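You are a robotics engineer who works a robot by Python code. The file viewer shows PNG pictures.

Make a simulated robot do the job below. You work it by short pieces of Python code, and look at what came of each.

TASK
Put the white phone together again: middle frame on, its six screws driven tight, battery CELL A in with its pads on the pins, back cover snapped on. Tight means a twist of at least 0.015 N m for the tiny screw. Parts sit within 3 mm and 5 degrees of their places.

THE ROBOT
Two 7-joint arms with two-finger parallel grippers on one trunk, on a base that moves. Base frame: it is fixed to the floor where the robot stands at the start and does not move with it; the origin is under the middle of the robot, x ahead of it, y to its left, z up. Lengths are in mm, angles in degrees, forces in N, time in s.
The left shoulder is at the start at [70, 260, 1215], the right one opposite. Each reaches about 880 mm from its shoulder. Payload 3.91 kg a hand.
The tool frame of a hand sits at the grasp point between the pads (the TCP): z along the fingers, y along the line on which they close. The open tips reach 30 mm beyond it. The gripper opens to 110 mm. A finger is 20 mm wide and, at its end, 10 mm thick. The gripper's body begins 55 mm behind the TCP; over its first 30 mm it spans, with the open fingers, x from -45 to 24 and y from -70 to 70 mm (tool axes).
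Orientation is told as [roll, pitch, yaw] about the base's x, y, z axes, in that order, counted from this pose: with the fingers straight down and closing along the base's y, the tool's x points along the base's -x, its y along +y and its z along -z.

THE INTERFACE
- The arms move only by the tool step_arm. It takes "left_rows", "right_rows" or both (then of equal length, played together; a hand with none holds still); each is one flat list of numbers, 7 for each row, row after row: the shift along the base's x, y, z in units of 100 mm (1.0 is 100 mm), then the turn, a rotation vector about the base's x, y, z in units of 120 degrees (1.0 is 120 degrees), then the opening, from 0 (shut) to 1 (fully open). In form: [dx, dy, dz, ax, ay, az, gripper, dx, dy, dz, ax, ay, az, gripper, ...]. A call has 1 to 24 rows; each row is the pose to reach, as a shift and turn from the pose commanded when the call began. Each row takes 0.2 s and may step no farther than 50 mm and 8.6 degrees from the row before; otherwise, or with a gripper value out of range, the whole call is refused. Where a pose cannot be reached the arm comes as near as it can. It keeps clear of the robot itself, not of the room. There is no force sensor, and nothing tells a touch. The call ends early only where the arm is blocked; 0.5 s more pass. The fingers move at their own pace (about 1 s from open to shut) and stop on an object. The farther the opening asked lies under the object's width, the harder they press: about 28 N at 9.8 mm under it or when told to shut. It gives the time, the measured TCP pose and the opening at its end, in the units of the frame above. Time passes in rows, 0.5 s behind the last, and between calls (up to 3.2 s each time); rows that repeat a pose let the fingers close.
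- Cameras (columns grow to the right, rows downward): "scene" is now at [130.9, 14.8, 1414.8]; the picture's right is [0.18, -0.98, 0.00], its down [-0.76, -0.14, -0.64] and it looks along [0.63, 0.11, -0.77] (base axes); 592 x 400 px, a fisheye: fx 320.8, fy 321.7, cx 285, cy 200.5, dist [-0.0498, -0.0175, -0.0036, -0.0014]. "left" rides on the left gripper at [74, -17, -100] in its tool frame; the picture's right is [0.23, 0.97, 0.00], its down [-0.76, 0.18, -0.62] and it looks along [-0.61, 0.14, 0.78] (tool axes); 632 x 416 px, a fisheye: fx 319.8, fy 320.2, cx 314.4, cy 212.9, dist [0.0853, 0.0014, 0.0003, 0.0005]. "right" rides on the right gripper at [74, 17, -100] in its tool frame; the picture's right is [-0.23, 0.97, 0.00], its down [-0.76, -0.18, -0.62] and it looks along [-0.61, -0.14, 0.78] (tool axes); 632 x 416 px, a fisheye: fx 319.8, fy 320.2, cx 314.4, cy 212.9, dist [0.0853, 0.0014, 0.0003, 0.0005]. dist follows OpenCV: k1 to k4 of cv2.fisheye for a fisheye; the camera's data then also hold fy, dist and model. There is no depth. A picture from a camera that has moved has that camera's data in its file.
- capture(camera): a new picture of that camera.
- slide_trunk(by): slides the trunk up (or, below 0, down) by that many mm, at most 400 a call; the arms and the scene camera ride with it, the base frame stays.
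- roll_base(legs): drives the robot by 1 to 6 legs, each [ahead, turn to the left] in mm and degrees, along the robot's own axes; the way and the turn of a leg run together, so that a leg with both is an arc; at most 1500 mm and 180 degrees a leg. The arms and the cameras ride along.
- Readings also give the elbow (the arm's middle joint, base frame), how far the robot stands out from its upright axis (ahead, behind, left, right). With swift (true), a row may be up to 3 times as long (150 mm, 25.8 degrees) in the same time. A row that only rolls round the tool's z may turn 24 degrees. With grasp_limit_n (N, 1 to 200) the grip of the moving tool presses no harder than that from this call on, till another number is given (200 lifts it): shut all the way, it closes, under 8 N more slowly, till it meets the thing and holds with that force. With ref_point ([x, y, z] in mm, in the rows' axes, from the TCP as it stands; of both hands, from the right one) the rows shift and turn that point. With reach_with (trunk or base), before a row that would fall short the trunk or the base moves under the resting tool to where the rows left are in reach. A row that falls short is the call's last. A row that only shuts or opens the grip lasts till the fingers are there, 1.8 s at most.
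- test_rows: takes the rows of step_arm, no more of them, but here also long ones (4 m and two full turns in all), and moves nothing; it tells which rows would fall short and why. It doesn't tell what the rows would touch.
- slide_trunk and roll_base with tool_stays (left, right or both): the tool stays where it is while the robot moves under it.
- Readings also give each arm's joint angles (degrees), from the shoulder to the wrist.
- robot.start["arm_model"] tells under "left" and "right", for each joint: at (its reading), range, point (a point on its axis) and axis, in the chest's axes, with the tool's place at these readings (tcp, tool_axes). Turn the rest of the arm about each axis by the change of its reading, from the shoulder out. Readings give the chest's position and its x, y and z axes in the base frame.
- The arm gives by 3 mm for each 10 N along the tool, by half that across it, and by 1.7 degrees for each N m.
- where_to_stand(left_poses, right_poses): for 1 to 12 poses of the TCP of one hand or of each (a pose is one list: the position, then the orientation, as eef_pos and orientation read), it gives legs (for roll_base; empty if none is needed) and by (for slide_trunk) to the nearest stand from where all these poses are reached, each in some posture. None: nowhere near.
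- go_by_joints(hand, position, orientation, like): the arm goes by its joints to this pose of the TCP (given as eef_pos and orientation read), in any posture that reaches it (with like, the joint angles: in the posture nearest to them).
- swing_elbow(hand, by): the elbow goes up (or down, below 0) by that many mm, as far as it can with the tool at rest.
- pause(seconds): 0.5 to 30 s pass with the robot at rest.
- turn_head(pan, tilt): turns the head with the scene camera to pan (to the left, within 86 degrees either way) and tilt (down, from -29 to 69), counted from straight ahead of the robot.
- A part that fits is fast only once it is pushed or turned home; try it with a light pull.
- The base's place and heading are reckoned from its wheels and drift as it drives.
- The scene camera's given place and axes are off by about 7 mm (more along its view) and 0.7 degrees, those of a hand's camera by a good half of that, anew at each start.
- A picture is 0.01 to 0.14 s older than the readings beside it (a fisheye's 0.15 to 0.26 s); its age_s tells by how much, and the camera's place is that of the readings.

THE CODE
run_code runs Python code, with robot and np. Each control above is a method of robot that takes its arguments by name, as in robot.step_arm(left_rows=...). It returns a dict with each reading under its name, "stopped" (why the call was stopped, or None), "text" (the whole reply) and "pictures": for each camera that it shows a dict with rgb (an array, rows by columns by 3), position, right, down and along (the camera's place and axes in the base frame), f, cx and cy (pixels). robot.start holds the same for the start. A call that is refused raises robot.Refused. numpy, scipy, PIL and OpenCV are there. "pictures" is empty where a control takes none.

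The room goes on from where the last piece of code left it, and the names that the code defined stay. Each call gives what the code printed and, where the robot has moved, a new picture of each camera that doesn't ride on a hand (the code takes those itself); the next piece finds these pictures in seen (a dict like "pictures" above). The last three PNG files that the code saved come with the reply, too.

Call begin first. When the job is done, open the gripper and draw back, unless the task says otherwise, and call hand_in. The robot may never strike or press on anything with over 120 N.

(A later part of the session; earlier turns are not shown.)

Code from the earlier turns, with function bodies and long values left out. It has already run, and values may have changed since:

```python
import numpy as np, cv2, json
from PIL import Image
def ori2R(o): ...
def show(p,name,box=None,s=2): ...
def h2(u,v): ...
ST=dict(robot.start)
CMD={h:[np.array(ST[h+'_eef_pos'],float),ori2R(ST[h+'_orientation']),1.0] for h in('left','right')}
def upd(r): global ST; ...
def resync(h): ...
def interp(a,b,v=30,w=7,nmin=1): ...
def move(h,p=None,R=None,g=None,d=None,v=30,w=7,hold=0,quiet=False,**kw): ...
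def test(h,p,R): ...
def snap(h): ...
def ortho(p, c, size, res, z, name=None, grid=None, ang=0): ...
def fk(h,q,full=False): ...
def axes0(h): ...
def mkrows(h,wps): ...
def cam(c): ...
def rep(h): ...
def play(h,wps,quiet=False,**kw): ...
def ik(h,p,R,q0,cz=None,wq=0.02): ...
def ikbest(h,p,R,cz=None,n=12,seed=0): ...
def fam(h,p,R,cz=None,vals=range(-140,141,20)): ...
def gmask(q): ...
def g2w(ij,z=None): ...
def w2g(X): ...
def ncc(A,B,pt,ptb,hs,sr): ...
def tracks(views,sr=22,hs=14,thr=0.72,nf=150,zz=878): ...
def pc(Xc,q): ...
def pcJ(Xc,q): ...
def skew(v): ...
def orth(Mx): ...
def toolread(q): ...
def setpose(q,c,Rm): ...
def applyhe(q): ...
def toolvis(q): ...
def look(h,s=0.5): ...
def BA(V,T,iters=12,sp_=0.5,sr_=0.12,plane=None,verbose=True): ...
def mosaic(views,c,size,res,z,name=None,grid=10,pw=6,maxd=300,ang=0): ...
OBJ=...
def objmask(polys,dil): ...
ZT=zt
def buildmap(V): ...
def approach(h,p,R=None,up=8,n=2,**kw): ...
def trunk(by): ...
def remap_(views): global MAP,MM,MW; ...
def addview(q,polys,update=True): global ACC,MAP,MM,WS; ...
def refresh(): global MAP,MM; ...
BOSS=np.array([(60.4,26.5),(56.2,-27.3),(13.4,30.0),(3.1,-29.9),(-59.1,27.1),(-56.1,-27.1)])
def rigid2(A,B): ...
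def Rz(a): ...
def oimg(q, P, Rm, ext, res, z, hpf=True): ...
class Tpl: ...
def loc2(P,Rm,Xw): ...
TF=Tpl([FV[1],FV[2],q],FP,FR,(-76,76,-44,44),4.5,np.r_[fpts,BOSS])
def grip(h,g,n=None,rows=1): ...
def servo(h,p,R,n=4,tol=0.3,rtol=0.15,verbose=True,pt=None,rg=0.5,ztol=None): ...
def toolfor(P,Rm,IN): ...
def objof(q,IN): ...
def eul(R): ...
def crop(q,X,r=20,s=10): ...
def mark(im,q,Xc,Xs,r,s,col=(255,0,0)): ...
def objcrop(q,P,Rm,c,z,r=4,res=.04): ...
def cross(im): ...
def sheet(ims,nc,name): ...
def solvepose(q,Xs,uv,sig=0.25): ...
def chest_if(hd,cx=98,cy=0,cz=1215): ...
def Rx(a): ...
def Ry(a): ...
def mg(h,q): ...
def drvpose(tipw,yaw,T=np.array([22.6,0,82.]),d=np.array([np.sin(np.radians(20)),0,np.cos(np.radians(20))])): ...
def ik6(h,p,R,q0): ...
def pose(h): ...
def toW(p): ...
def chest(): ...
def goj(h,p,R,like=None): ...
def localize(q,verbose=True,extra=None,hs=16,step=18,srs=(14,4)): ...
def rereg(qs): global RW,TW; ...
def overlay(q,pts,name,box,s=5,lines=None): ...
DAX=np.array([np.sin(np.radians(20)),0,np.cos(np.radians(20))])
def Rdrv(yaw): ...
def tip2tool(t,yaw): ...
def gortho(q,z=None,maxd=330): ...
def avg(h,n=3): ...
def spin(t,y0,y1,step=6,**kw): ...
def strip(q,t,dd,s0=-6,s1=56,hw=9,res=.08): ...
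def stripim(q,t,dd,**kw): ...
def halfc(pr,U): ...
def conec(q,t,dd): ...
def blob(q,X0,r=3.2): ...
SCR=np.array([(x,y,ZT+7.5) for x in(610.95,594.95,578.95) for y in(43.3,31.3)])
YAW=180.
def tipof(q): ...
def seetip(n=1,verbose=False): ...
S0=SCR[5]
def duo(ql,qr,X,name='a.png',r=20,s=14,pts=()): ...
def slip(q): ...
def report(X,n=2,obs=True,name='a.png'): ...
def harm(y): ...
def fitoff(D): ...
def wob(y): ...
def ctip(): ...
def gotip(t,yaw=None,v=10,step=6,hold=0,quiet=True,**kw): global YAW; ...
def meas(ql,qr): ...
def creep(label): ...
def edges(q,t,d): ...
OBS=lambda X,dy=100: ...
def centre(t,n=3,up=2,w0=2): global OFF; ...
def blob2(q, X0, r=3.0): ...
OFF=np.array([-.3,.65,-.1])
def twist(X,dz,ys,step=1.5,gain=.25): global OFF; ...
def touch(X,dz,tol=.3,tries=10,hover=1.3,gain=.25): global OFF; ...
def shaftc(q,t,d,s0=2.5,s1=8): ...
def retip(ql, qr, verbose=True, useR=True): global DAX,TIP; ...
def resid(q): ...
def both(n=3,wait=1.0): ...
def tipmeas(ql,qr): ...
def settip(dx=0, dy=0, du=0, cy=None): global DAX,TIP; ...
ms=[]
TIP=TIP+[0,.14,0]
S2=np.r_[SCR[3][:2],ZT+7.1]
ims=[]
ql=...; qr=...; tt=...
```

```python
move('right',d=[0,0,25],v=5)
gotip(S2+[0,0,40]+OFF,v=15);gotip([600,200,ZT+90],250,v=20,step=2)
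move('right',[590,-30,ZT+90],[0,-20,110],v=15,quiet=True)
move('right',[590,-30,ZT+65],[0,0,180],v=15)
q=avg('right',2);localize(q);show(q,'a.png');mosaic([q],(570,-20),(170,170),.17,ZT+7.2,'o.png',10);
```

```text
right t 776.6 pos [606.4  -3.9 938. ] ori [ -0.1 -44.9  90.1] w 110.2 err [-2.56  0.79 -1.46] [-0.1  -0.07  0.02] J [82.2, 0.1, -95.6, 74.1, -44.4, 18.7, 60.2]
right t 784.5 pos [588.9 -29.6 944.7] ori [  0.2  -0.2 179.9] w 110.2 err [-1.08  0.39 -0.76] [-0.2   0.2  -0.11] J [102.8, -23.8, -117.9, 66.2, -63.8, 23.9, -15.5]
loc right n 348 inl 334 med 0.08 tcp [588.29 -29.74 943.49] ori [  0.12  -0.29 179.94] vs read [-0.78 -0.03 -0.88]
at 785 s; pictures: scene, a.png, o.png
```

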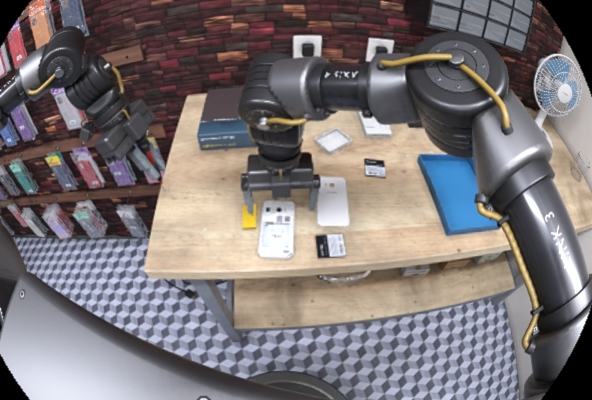

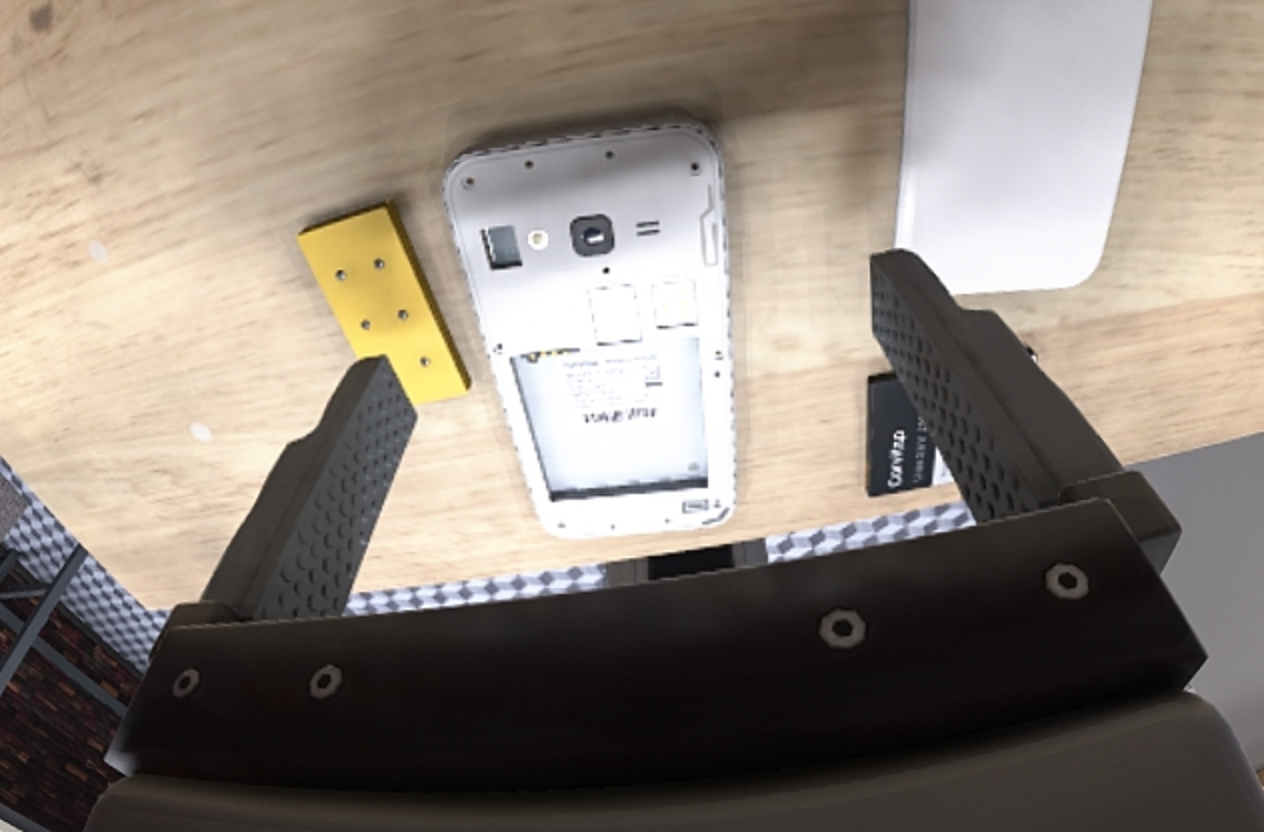

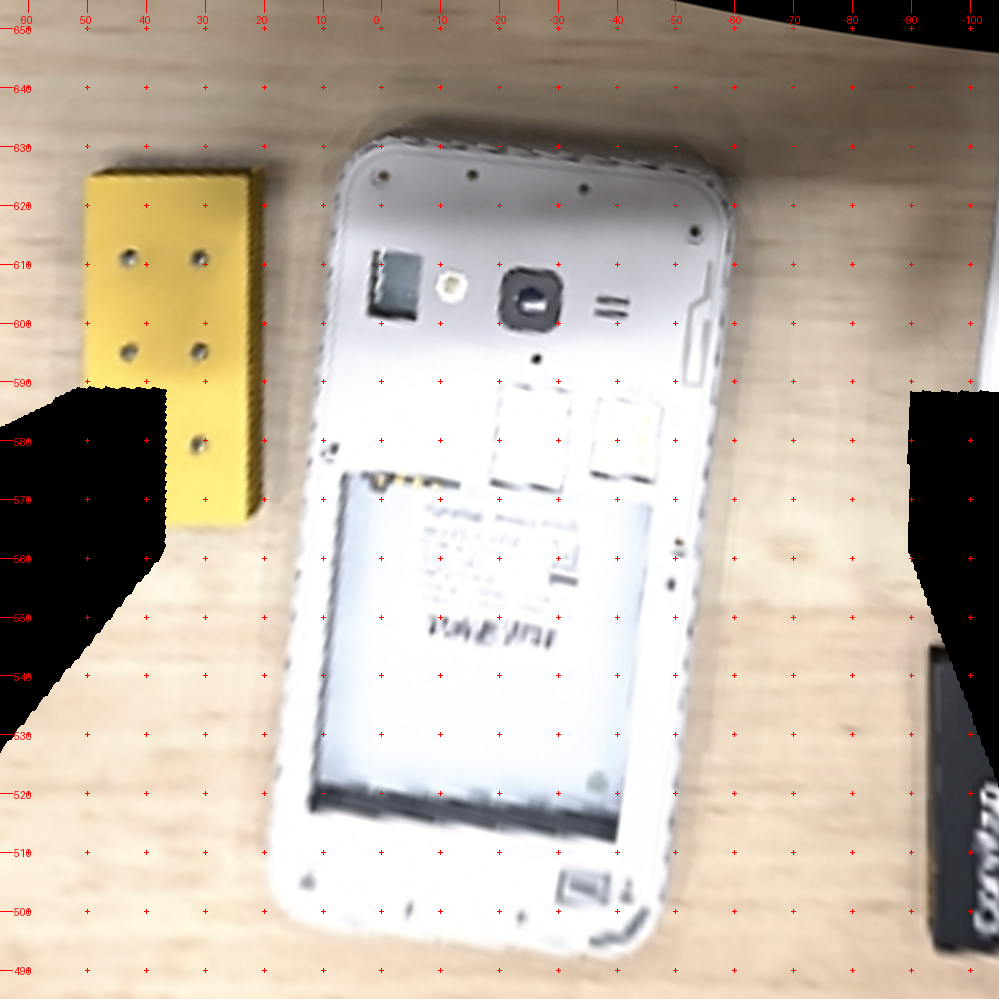

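```python
PH2=TF.find(q,np.array([562,-20,ZT+2.6]),Rz(-5.4),sr=(20,6))
move('right',[560,-150,ZT+90],v=25,quiet=True)
def turnbase(a):
    global OFF
    r=upd(robot.roll_base(legs=[[0,a]]))
    if r['stopped']: print(r['text'])
    upd(robot.pause(seconds=2.0));c,Rch=chest()
    for h in('left','right'): resync(h)
    print('heading',np.degrees(np.arctan2(Rch[1,0],Rch[0,0])).round(1),c.round(1))
turnbase(18);YAW=YAW+18
rep('left');rep('right')
gp=PH2[0]+PH2[1]@[-25,0,0];ang=eul(PH2[1])[2]
move('right',[gp[0],gp[1],ZT+60],[0,0,180+ang],g=80/110,v=20,hold=3,grasp_limit_n=200)
q=servo('right',[gp[0],gp[1],ZT+42],[0,0,180+ang],n=2,tol=.5,rtol=.3);localize(q);show(q,'a.png')
```

```text
obj n 27 med 0.22 P [561.71 -20.27 883.03] ang [ 0.    0.   -5.69]
heading -0.3 [  82.4    1.2 1228.1]
left t 790.2 pos [ 513.8  355.1 1054.3] ori [  0.5 -23.1 -91.8] w 11.1 err [0. 0. 0.] [0. 0. 0.] J [111.4, 67.9, -102.4, 118.3, -73.8, 24.9, 53.7]
right t 790.2 pos [582.8   2.6 970.2] ori [   0.     0.  -162.2] w 110.2 err [0. 0. 0.] [0. 0. 0.] J [106.5, -3.5, -114.6, 90.1, -64.5, 16.4, -14.3]
right t 791.7 pos [536.6 -16.3 939.1] ori [ -0.1   0.2 174.2] w 80.1 err [-0.25  1.52 -1.36] [ 0.08 -0.21 -0.12] J [101.5, 0.6, -111.0, 102.2, -67.3, 6.7, 16.3]
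 servo 0 [  1.17  -0.34 -15.87] [-0.    0.12 -0.03]
 servo 1 [-0.6   1.15 -0.08] [ 0.02  0.17 -0.06]
 servo 2 [ 0.7  -0.36 -0.01] [ 0.    0.16 -0.06]
loc right n 186 inl 185 med 0.10 tcp [536.13 -17.43 922.44] ori [ -0.01   0.16 174.37] vs read [-0.64  1.18 -0.52]
at 795 s; pictures: scene, a.png
```

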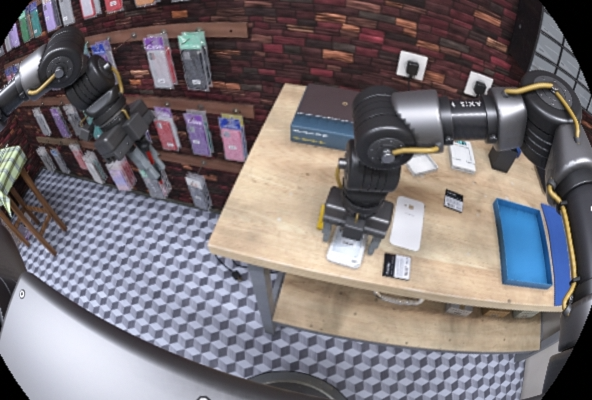

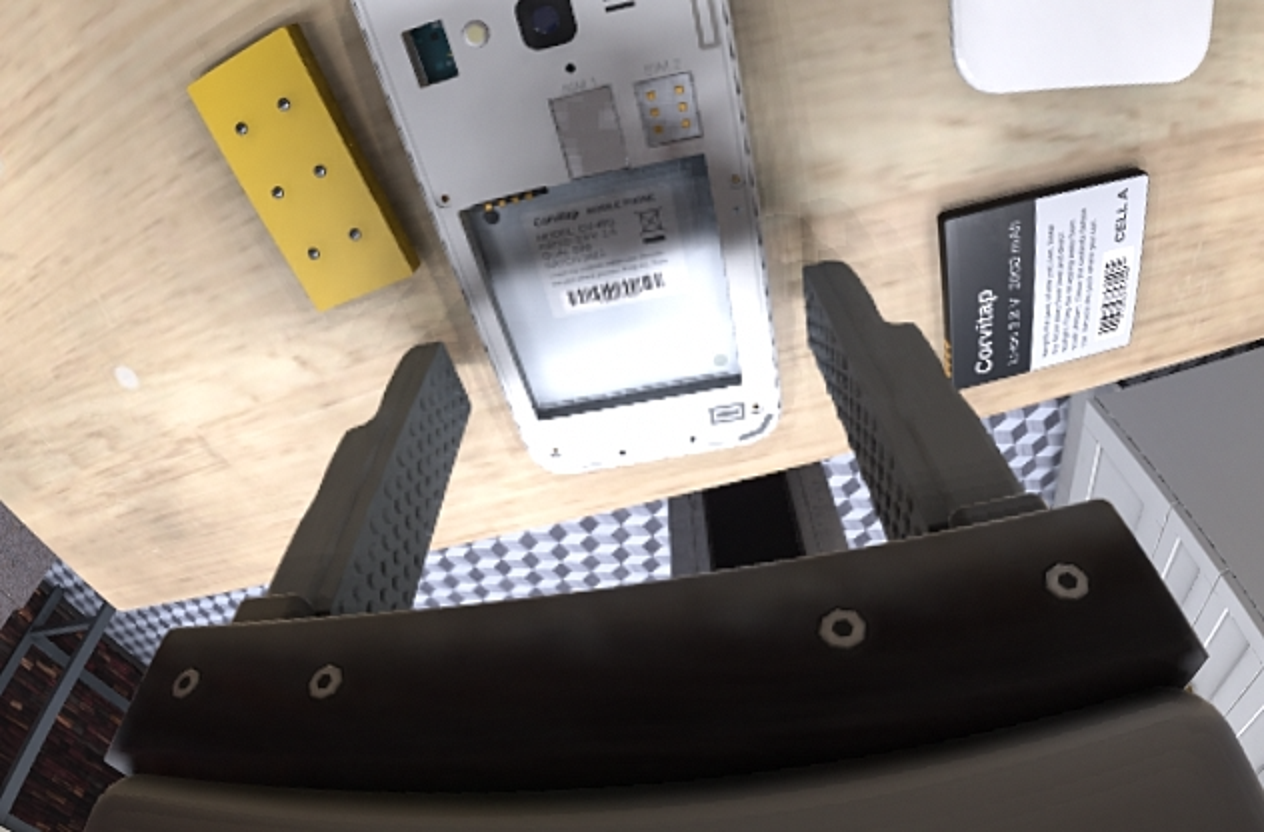

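```python
move('right',d=[.4,-.2,-10.8],v=4,quiet=True);q=look('right');o=localize(q)
grip('right',0,8,rows=3)
q=look('right');o=localize(q);f=TF.find(q,*PH2)
IN=(o[1].T@(f[0]-o[0]),o[1].T@f[1]);tp,tR=toolfor([566,-40,f[0][2]],np.eye(3),IN)
move('right',CMD['right'][0]+(tp-o[0])*[1,1,0],tR@o[1].T@CMD['right'][1],v=3,w=1)
grip('right',76/110,200,rows=3)
move('right',d=[0,0,25],v=8,quiet=True)
move('right',[590,-40,ZT+55],g=1,v=15,quiet=True)
q=avg('right',2);localize(q);PH=TF.find(q,np.array([566,-40,ZT+2.6]),np.eye(3));TF.find(q,*PH,full=True);show(q,'a.png')
```

```text
loc right n 144 inl 142 med 0.10 tcp [537.44 -16.91 911.43] ori [ -0.01   0.12 174.36] vs read [-0.93  0.39 -0.75]
right t 798.4 pos [538.7 -17.  911.7] ori [  0.    0.1 174.3] w 68.5 err [ 0.87  0.19 -2.01] [-0.01 -0.1  -0.02] J [98.4, 0.0, -112.7, 100.1, -66.3, 4.4, 14.7]
loc right n 153 inl 153 med 0.11 tcp [537.34 -16.95 911.21] ori [  0.04   0.1  174.34] vs read [-0.8   0.35 -0.68]
obj n 20 med 0.31 P [562.69 -20.06 883.03] ang [ 0.    0.   -5.84]
right t 800.9 pos [540.9 -40.1 912.9] ori [  0.   -0.2 179.9] w 68.5 err [-0.05 -0.42 -0.81] [-0.    0.2  -0.26] J [99.0, 3.2, -113.7, 102.4, -65.5, 4.1, 8.0]
right t 801.8 pos [539.5 -39.5 911.7] ori [  0.1  -0.2 179.9] w 75.7 err [-1.42  0.2  -2.01] [-0.1   0.2  -0.26] J [99.0, 3.3, -113.7, 102.6, -65.5, 4.0, 8.1]
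loc right n 305 inl 299 med 0.09 tcp [589.22 -40.03 934.21] ori [   0.05   -0.21 -179.81] vs read [-0.14  0.1  -0.37]
obj n 26 med 0.25 P [565.29 -40.36 883.03] ang [ 0.    0.   -0.23]
obj n 26 med 0.23 P [565.27 -40.37 883.  ] ang [-0.09  0.04 -0.22]
at 805 s; pictures: scene, a.png
```

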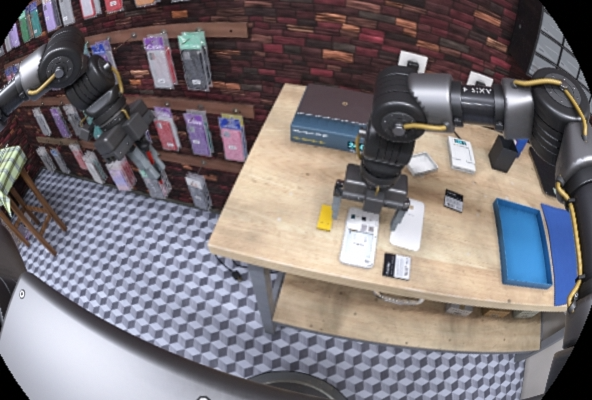

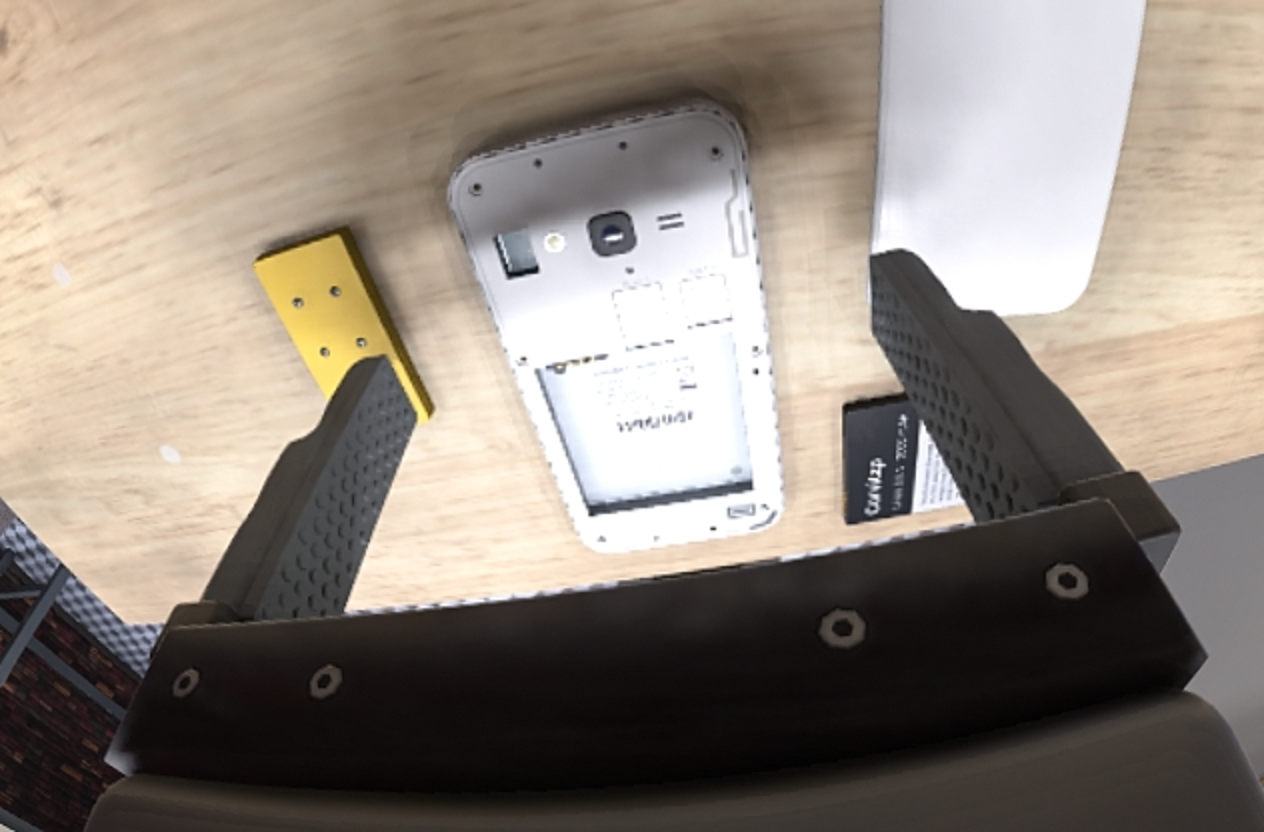

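```python
OBJ[1]=[(495,-3),(636,-3),(636,-79),(495,-79)];OBJ[2]=[(488,-92),(545,-92),(545,-151),(488,-151)];OBJ[4]=[(470,-399),(471,-399),(471,-400)];refresh()
SP=np.array([-8.,0,0])
RP=ori2R([0,0,270]);PIN=np.array([7.5,0.38,30.])   # where the screw sits in the right tool frame
S1=np.r_[S0[:2]+[.25,.12],ZT+6.1]
move('right',[580,0,ZT+70],[0,0,230],g=5.5/110,v=15,quiet=True)
move('right',S1+[0,0,12]-RP@PIN,RP,v=10,hold=2)
q=servo('right',S1+[0,0,4]-RP@PIN,RP,n=3,tol=.4,rtol=.25,pt=PIN)
q=avg('right',3);o=localize(q)
p_,R_=o
pts=[p_+R_@[10,.38+s_*ST['right_width']/2,30] for s_ in(-1,1)]+[p_+R_@PIN,S1+[0,0,.8]]
Image.fromarray(mark(crop(q,S1,50,9),q,S1,pts,50,9,(0,255,0))).save('a.png');show(q,'b.png')
```

```text
right t 808.4 pos [579.5  22.9 927.7] ori [  0.1   0.  -89.9] w 5.1 err [ 0.69 -1.05 -0.86] [ 0.   -0.1   0.09] J [106.4, -9.6, -124.2, 87.8, -53.7, 17.4, -82.3]
 servo 0 [ 0.86  0.67 -6.67] [ 0.23 -0.11 -0.08]
 servo 1 [-0.11 -0.41 -0.03] [ 0.22 -0.14 -0.03]
 servo 2 [-0.31  0.19  0.3 ] [ 0.24 -0.14 -0.03]
loc right n 228 inl 212 med 0.14 tcp [578.84  23.86 920.16] ori [ -0.14  -0.22 -89.98] vs read [ 0.51 -0.41 -0.39]
at 812 s; pictures: scene, a.png, b.png
```

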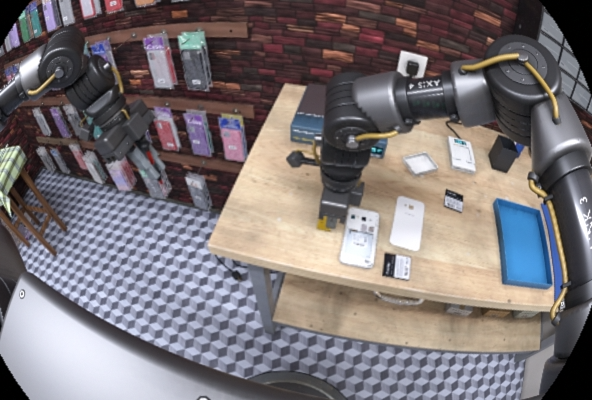

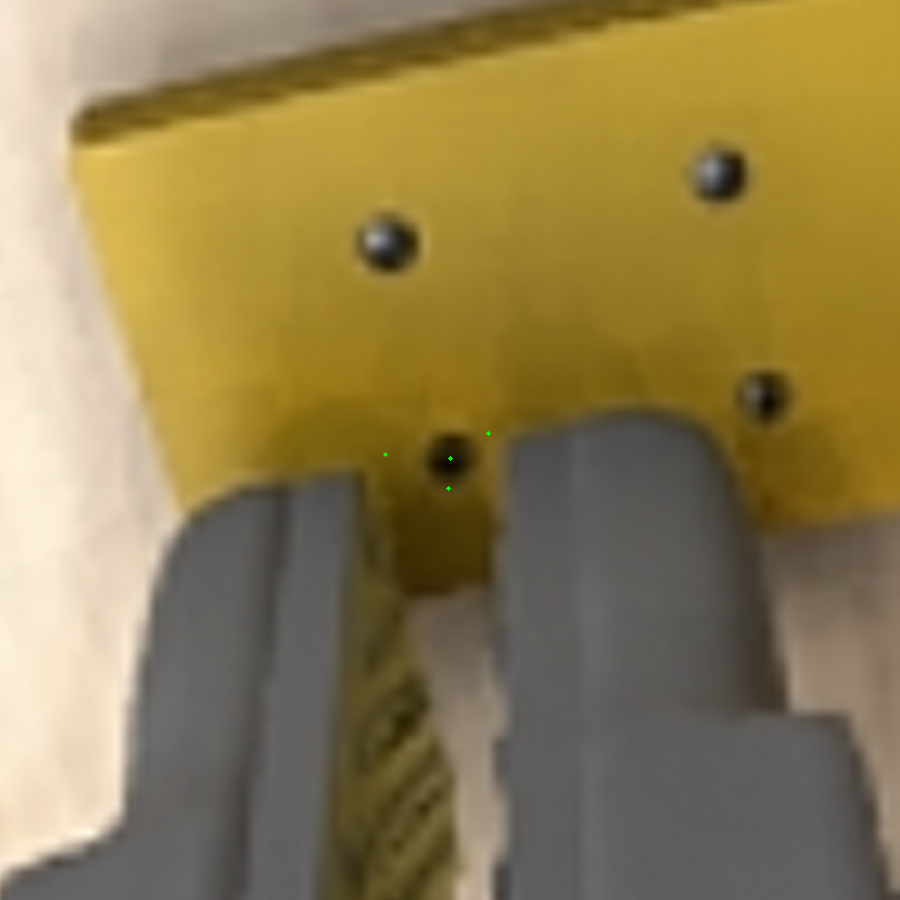

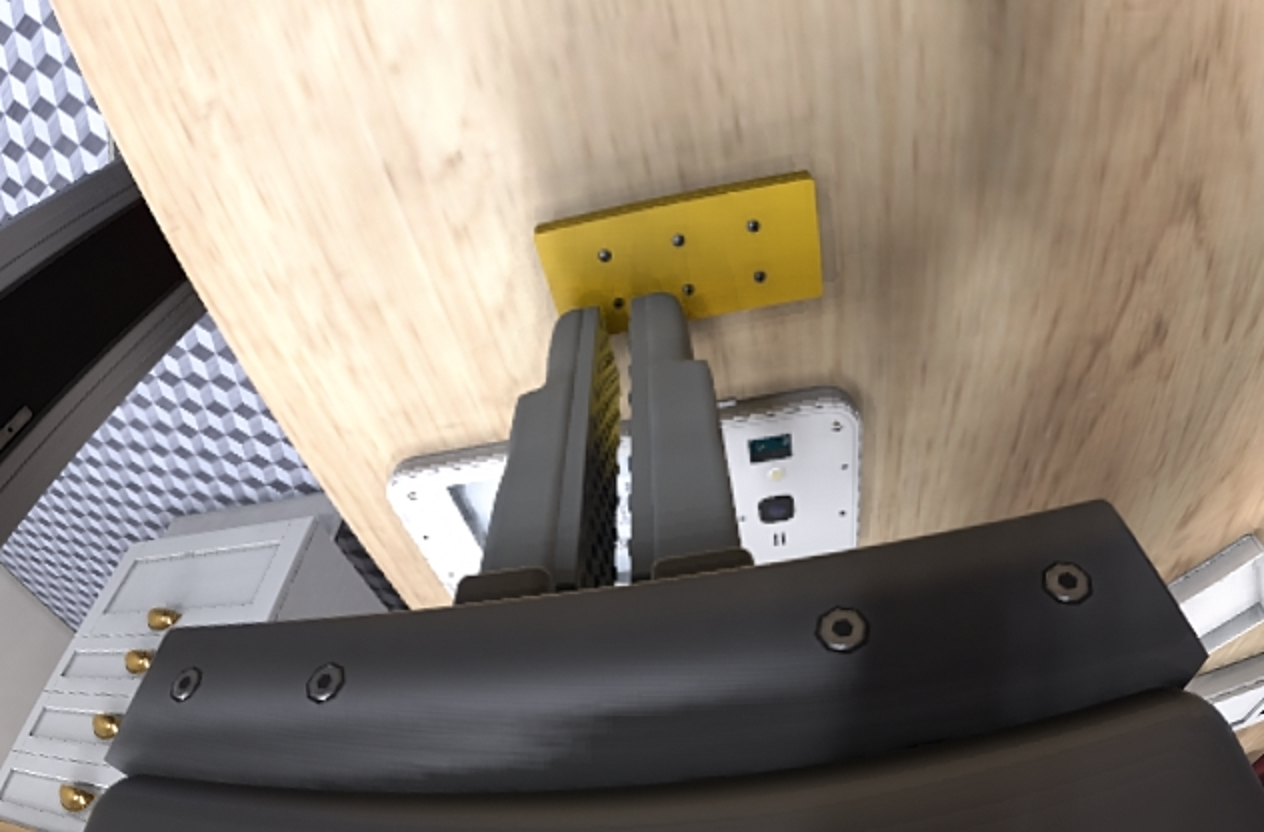

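```python
PIN=np.array([6.5,0.28,30.])
def rpt(q,pt=None):
    p,R=toolvis(q);return p+R@(PIN if pt is None else pt)
def rlook(n=1,wait=.7):
    upd(robot.pause(seconds=wait));q=applyhe(snap('right'))
    if n>1: q['rgb']=np.clip(np.mean([q['rgb']]+[cam('right')['rgb'] for i in range(n-1)],0)+.5,0,255).astype(np.uint8)
    localize(q,False);return q
def rgo(X,v=3,**kw): return move('right',np.array(X)+ROFF-CMD['right'][1]@PIN,v=v,quiet=True,**kw)
def rcmd(): return CMD['right'][0]+CMD['right'][1]@PIN
ROFF=rcmd()-rpt(q);print(ROFF)
def rland(X,dz,tol=(.25,.7),hover=2.2,tries=10,zmax=.3,gain=.25):
    global ROFF
    for i in range(tries):
        rgo(X+[0,0,hover]);rgo(X+[0,0,dz],v=5);q=rlook();e=rpt(q)-X;et=toolvis(q)[1].T@e;print(' land',np.round(e,2))
        if abs(et[1])<tol[0] and abs(et[0])<tol[1] and e[2]<zmax: return q
        ROFF[:2]-=gain*e[:2]
        if e[2]>zmax: ROFF[2]-=.3
    return None
q=rland(S1,-.5)
Image.fromarray(mark(crop(q,S1,40,11),q,S1,[rpt(q),S1+[0,0,.8]],40,11,(0,255,0))).save('a.png')
```

```text
[0.837 0.555 1.706]
 land [0.03 0.33 0.19]
at 814 s; pictures: scene, a.png
```

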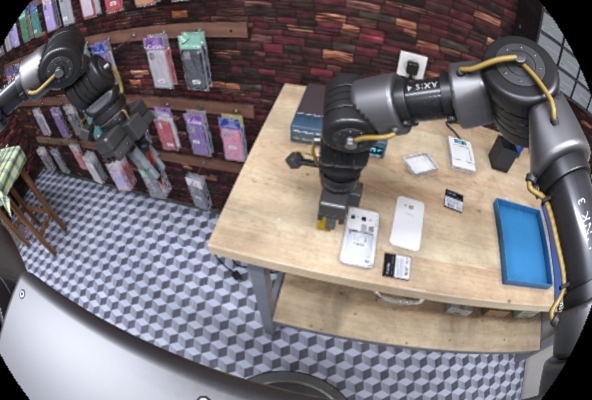

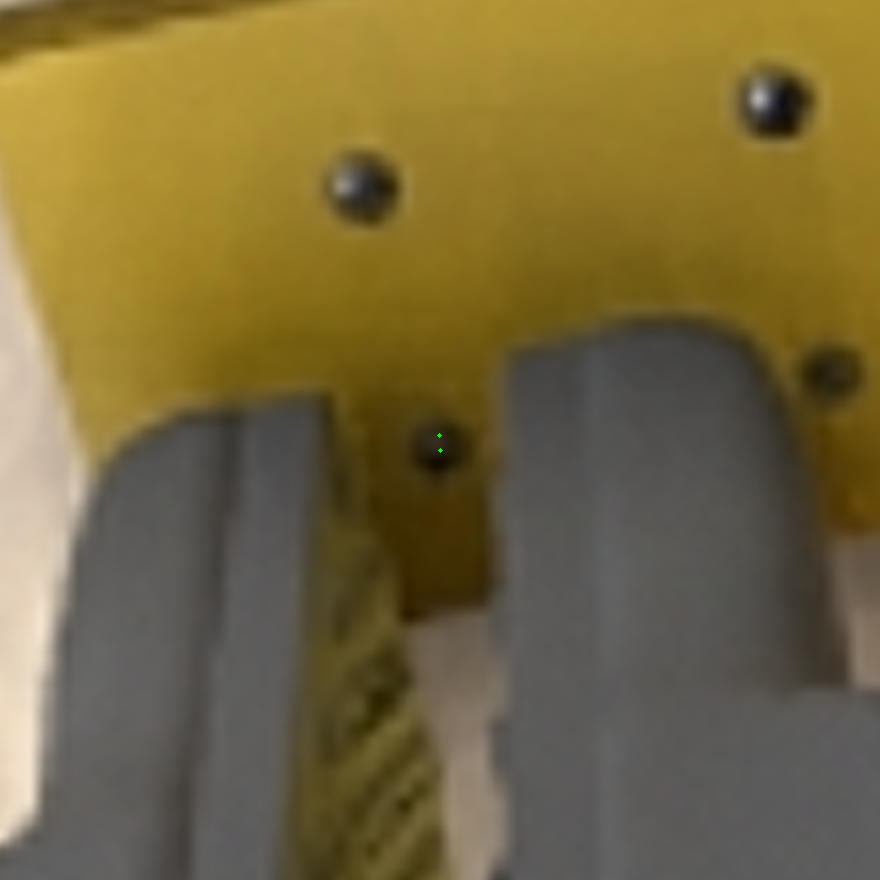

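```python
grip('right',1.0/110,rows=2)
q=rlook(3);print(rpt(q)-S1,ST['right_width'])
a=mark(crop(q,S1,30,12),q,S1,[rpt(q),S1+[0,0,.8]],30,12,(0,255,0))
Image.fromarray(np.clip(a*1.6,0,255).astype(np.uint8)).save('a.png')
```

```text
right t 814.5 pos [579.3  25.3 917.8] ori [ -0.1   0.3 -89.9] w 1.4 err [-0.48 -0.08  0.06] [0.07 0.1  0.09] J [105.0, -9.7, -124.7, 86.8, -53.0, 16.8, -82.8]
[0.078 0.148 0.168] 1.4
at 815 s; pictures: scene, a.png
```

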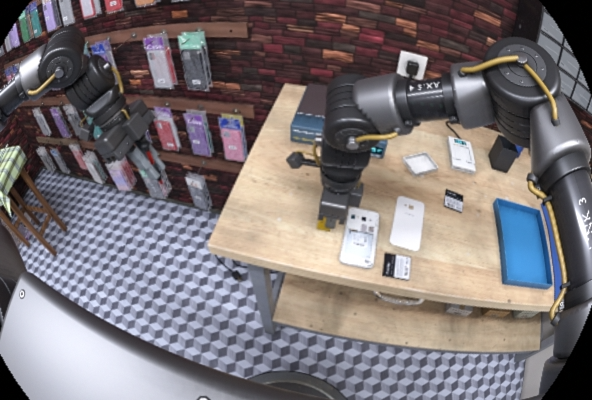

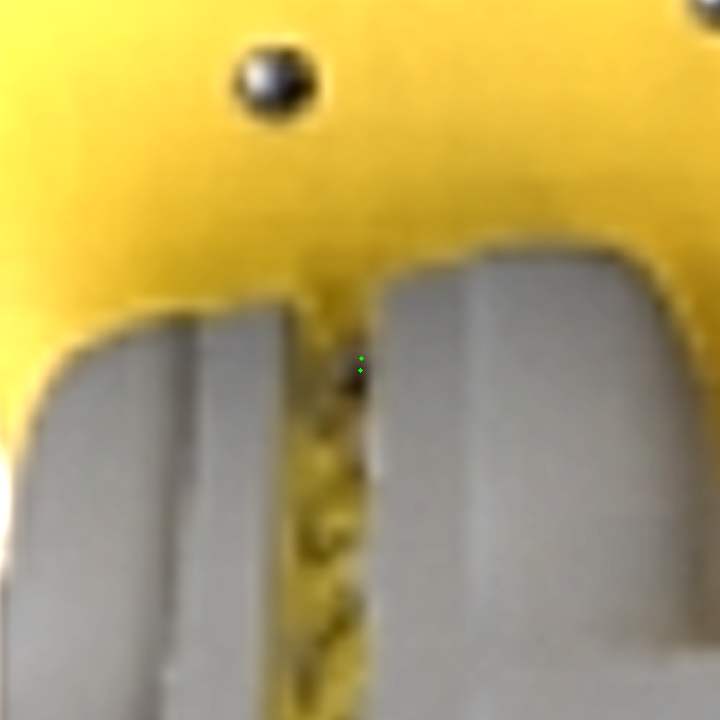

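```python
move('right',d=[0,0,14],v=40)
q=rlook(3);print(rpt(q)-S1,ST['right_width'])
a=mark(crop(q,S1+[0,0,8],36,12),q,S1+[0,0,8],[rpt(q),S1],36,12,(0,255,0))
Image.fromarray(np.clip(a*1.4,0,255).astype(np.uint8)).save('a.png')
```

```text
right t 815.9 pos [579.5  24.8 932.8] ori [ -0.    0.3 -89.9] w 1.4 err [-0.24 -0.52  1.06] [0.07 0.   0.09] J [106.6, -9.4, -123.8, 87.6, -53.7, 17.8, -82.4]
[ 0.17   0.432 13.96 ] 1.4
at 817 s; pictures: scene, a.png
```

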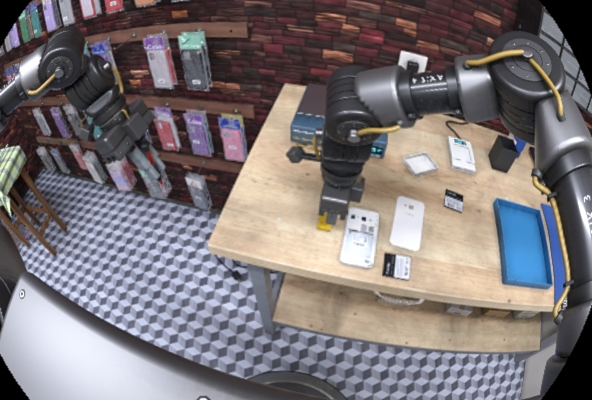

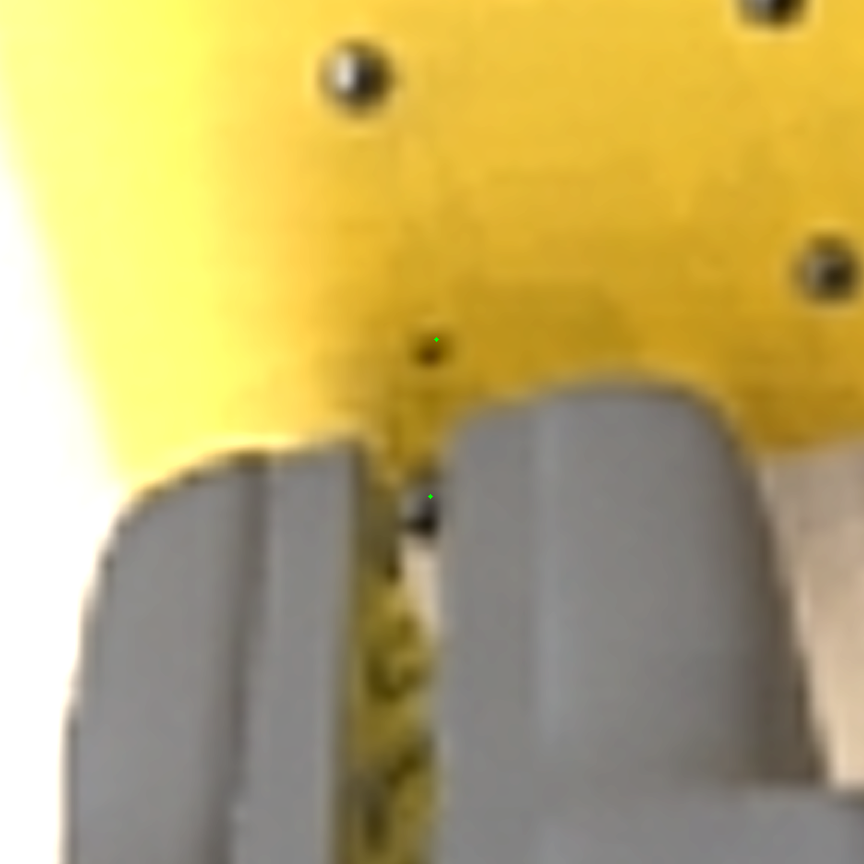

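```python
import inspect, time
q=avg('right',4);localize(q);p,R=toolvis(q);X=rpt(q);print(X)
a=crop(q,X,24,14)
b=mark(a.copy(),q,X,np.array([p+R@(PIN+[0,0,k]) for k in (-1,0,1,2,3,4)]),24,14)
sheet([a,b],2,'a.png')
show(q) if False else Image.fromarray(cv2.resize(q['rgb'],None,fx=2,fy=2,interpolation=cv2.INTER_CUBIC)).save('b.png')
```

```text
loc right n 242 inl 231 med 0.13 tcp [578.61  25.33 930.74] ori [ -0.28   0.24 -89.96] vs read [ 0.67 -0.15 -1.64]
[578.736  31.955 900.763]
at 817 s; pictures: scene, a.png, b.png
```

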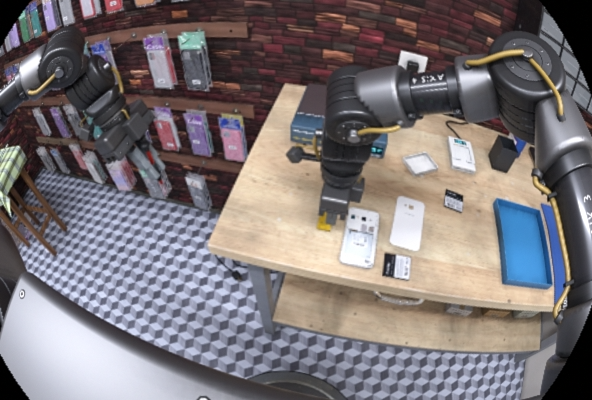

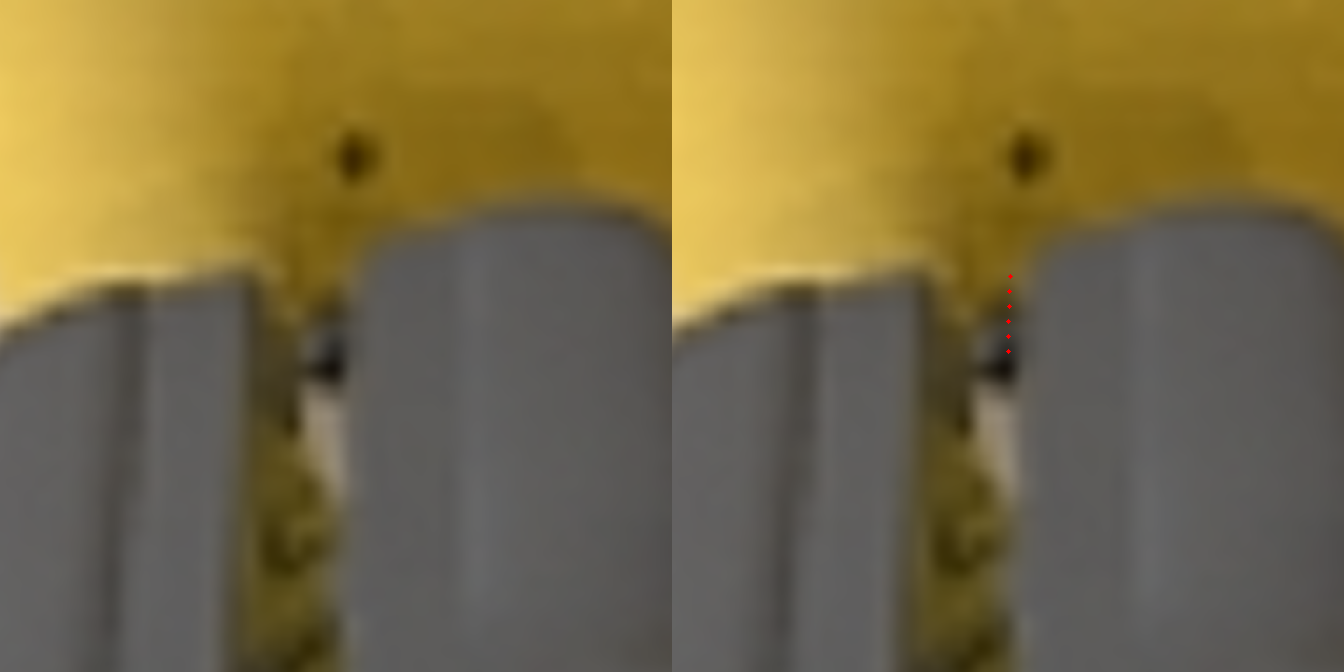

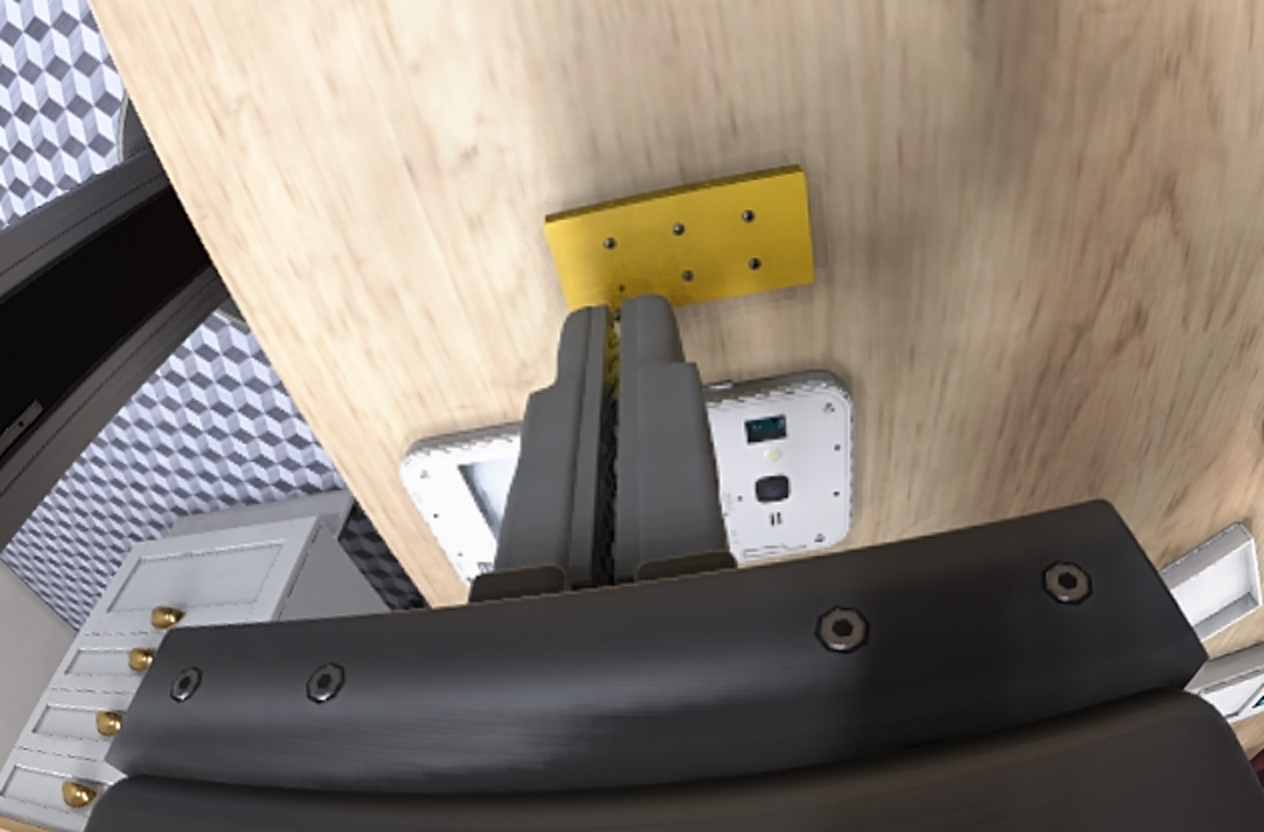

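```python
q=rlook();X0=rpt(q);print(X0,chest()[0])
for by in (3,3,-2,-1,-1,-0.5,-0.5,-1):
    r=upd(robot.slide_trunk(by=by));q=rlook();print(by,np.round(rpt(q)-X0,2),np.round(chest()[0],2),np.round(toolread(q)[0],2),ST['right_width'],r['stopped'])
print(r['text'])
```

```text
[578.809  32.108 900.9  ] [  82.753    0.52  1226.475]
3 [0.07 0.25 2.8 ] [  82.86    0.03 1228.58] [579.31  25.74 934.36] 1.4 None
3 [-0.05  0.02  5.85] [  82.79    0.83 1230.88] [578.26  25.15 937.72] 1.4 None
-2 [0.08 0.28 4.57] [  82.79    0.83 1230.88] [578.18  25.3  936.35] 1.4 None
-1 [0.22 0.42 3.37] [  82.79    0.83 1230.88] [578.38  26.01 935.3 ] 1.4 None
-1 [-0.2  -0.24  2.09] [  82.79    0.83 1230.88] [579.24  24.95 933.4 ] 1.4 None
-0.5 [ 0.03 -0.03  1.88] [  82.79    0.83 1230.88] [579.2   24.96 933.35] 1.4 None
-0.5 [0.31 0.17 0.75] [  81.11    1.26 1228.68] [578.11  25.22 932.78] 1.4 None
-1 [ 0.36  0.42 -0.46] [  81.11    1.26 1228.68] [578.47  25.32 931.38] 1.4 None
time: 828.0
left_eef_pos: [324.1, 534.6, 1052.9]
left_orientation: [0.5, -23.1, -67.6]
left_width: 11.1
left_joint angles: [111.1, 67.9, -102.4, 118.4, -73.6, 24.6, 53.8]
left_elbow: [41.9, 675.2, 1283.3]
right_eef_pos: [518.1, 261.3, 930.6]
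right_orientation: [-0.1, 0.3, -65.7]
right_width: 1.4
right_joint angles: [106.2, -9.5, -123.7, 87.3, -53.8, 17.6, -82.6]
right_elbow: [540.1, 52.4, 1311.7]
trunk travel left (down, up): [-736.0, 204.0]
robot x, y, heading: [75.8, 35.6, 23.8]
stands out: [553.0, 284.0, 673.0, 325.0]
chest position: [74.0, 34.4, 1227.9]
chest axes: [[0.9142, 0.4052, -0.0002], [-0.4052, 0.9142, -0.0002], [0.0001, 0.0003, 1.0]]
head pan, tilt: [15.1, 52.0]
at 829 s; pictures: scene
```

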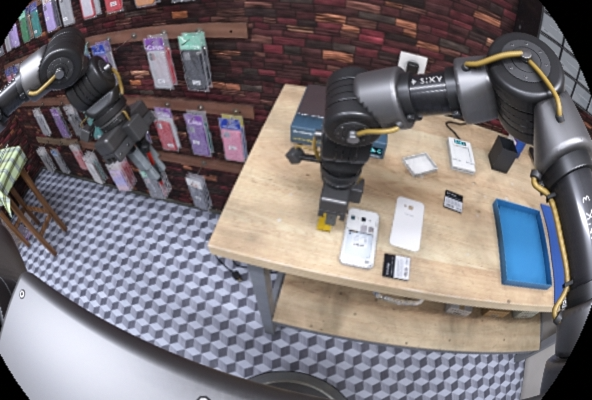

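```python
print(PH, BOSS)
def holeW(i,PHx=None,z=None):
    P,R=PHx or PH;b=np.array(BOSS[i])+[.35,-.1];X=P+R@np.r_[b,0];X[2]=ZT+7.2 if z is None else z;return X
HV=[]
for (x,y) in [(622,-35),(622,-90),(572,-90),(508,-90),(508,-35),(575,-35)]:
    move('right',[x,y,ZT+55],RP,v=20,quiet=True);q=rlook(4);HV.append(q);print(np.round(toolvis(q)[0],1),q['ninl'],ST['right_width'])
ims=[]
for i,k in [(0,0),(1,1),(3,2),(5,3),(4,4),(2,5)]:
    ims.append(mark(crop(HV[k],holeW(i),14,14),HV[k],holeW(i),holeW(i)[None],14,14))
sheet(ims,3,'a.png')
Image.fromarray(cv2.resize(HV[0]['rgb'],None,fx=2,fy=2,interpolation=cv2.INTER_CUBIC)).save('b.png')
```

```text
(array([565.295, -40.363, 883.03 ]), array([[ 1.   ,  0.004,  0.   ],
       [-0.004,  1.   ,  0.   ],
       [ 0.   ,  0.   ,  1.   ]])) [[ 60.4  26.5]
 [ 56.2 -27.3]
 [ 13.4  30. ]
 [  3.1 -29.9]
 [-59.1  27.1]
 [-56.1 -27.1]]
[620.  -34.1 935.5] 167 1.4
[620.8 -90.7 934.1] 121 1.4
[570.6 -90.2 934.7] 106 1.4
[506.5 -90.7 935. ] 34 1.4
[506.9 -34.3 934.7] 79 1.4
[574.5 -35.  934.8] 135 1.4
at 840 s; pictures: scene, a.png, b.png
```

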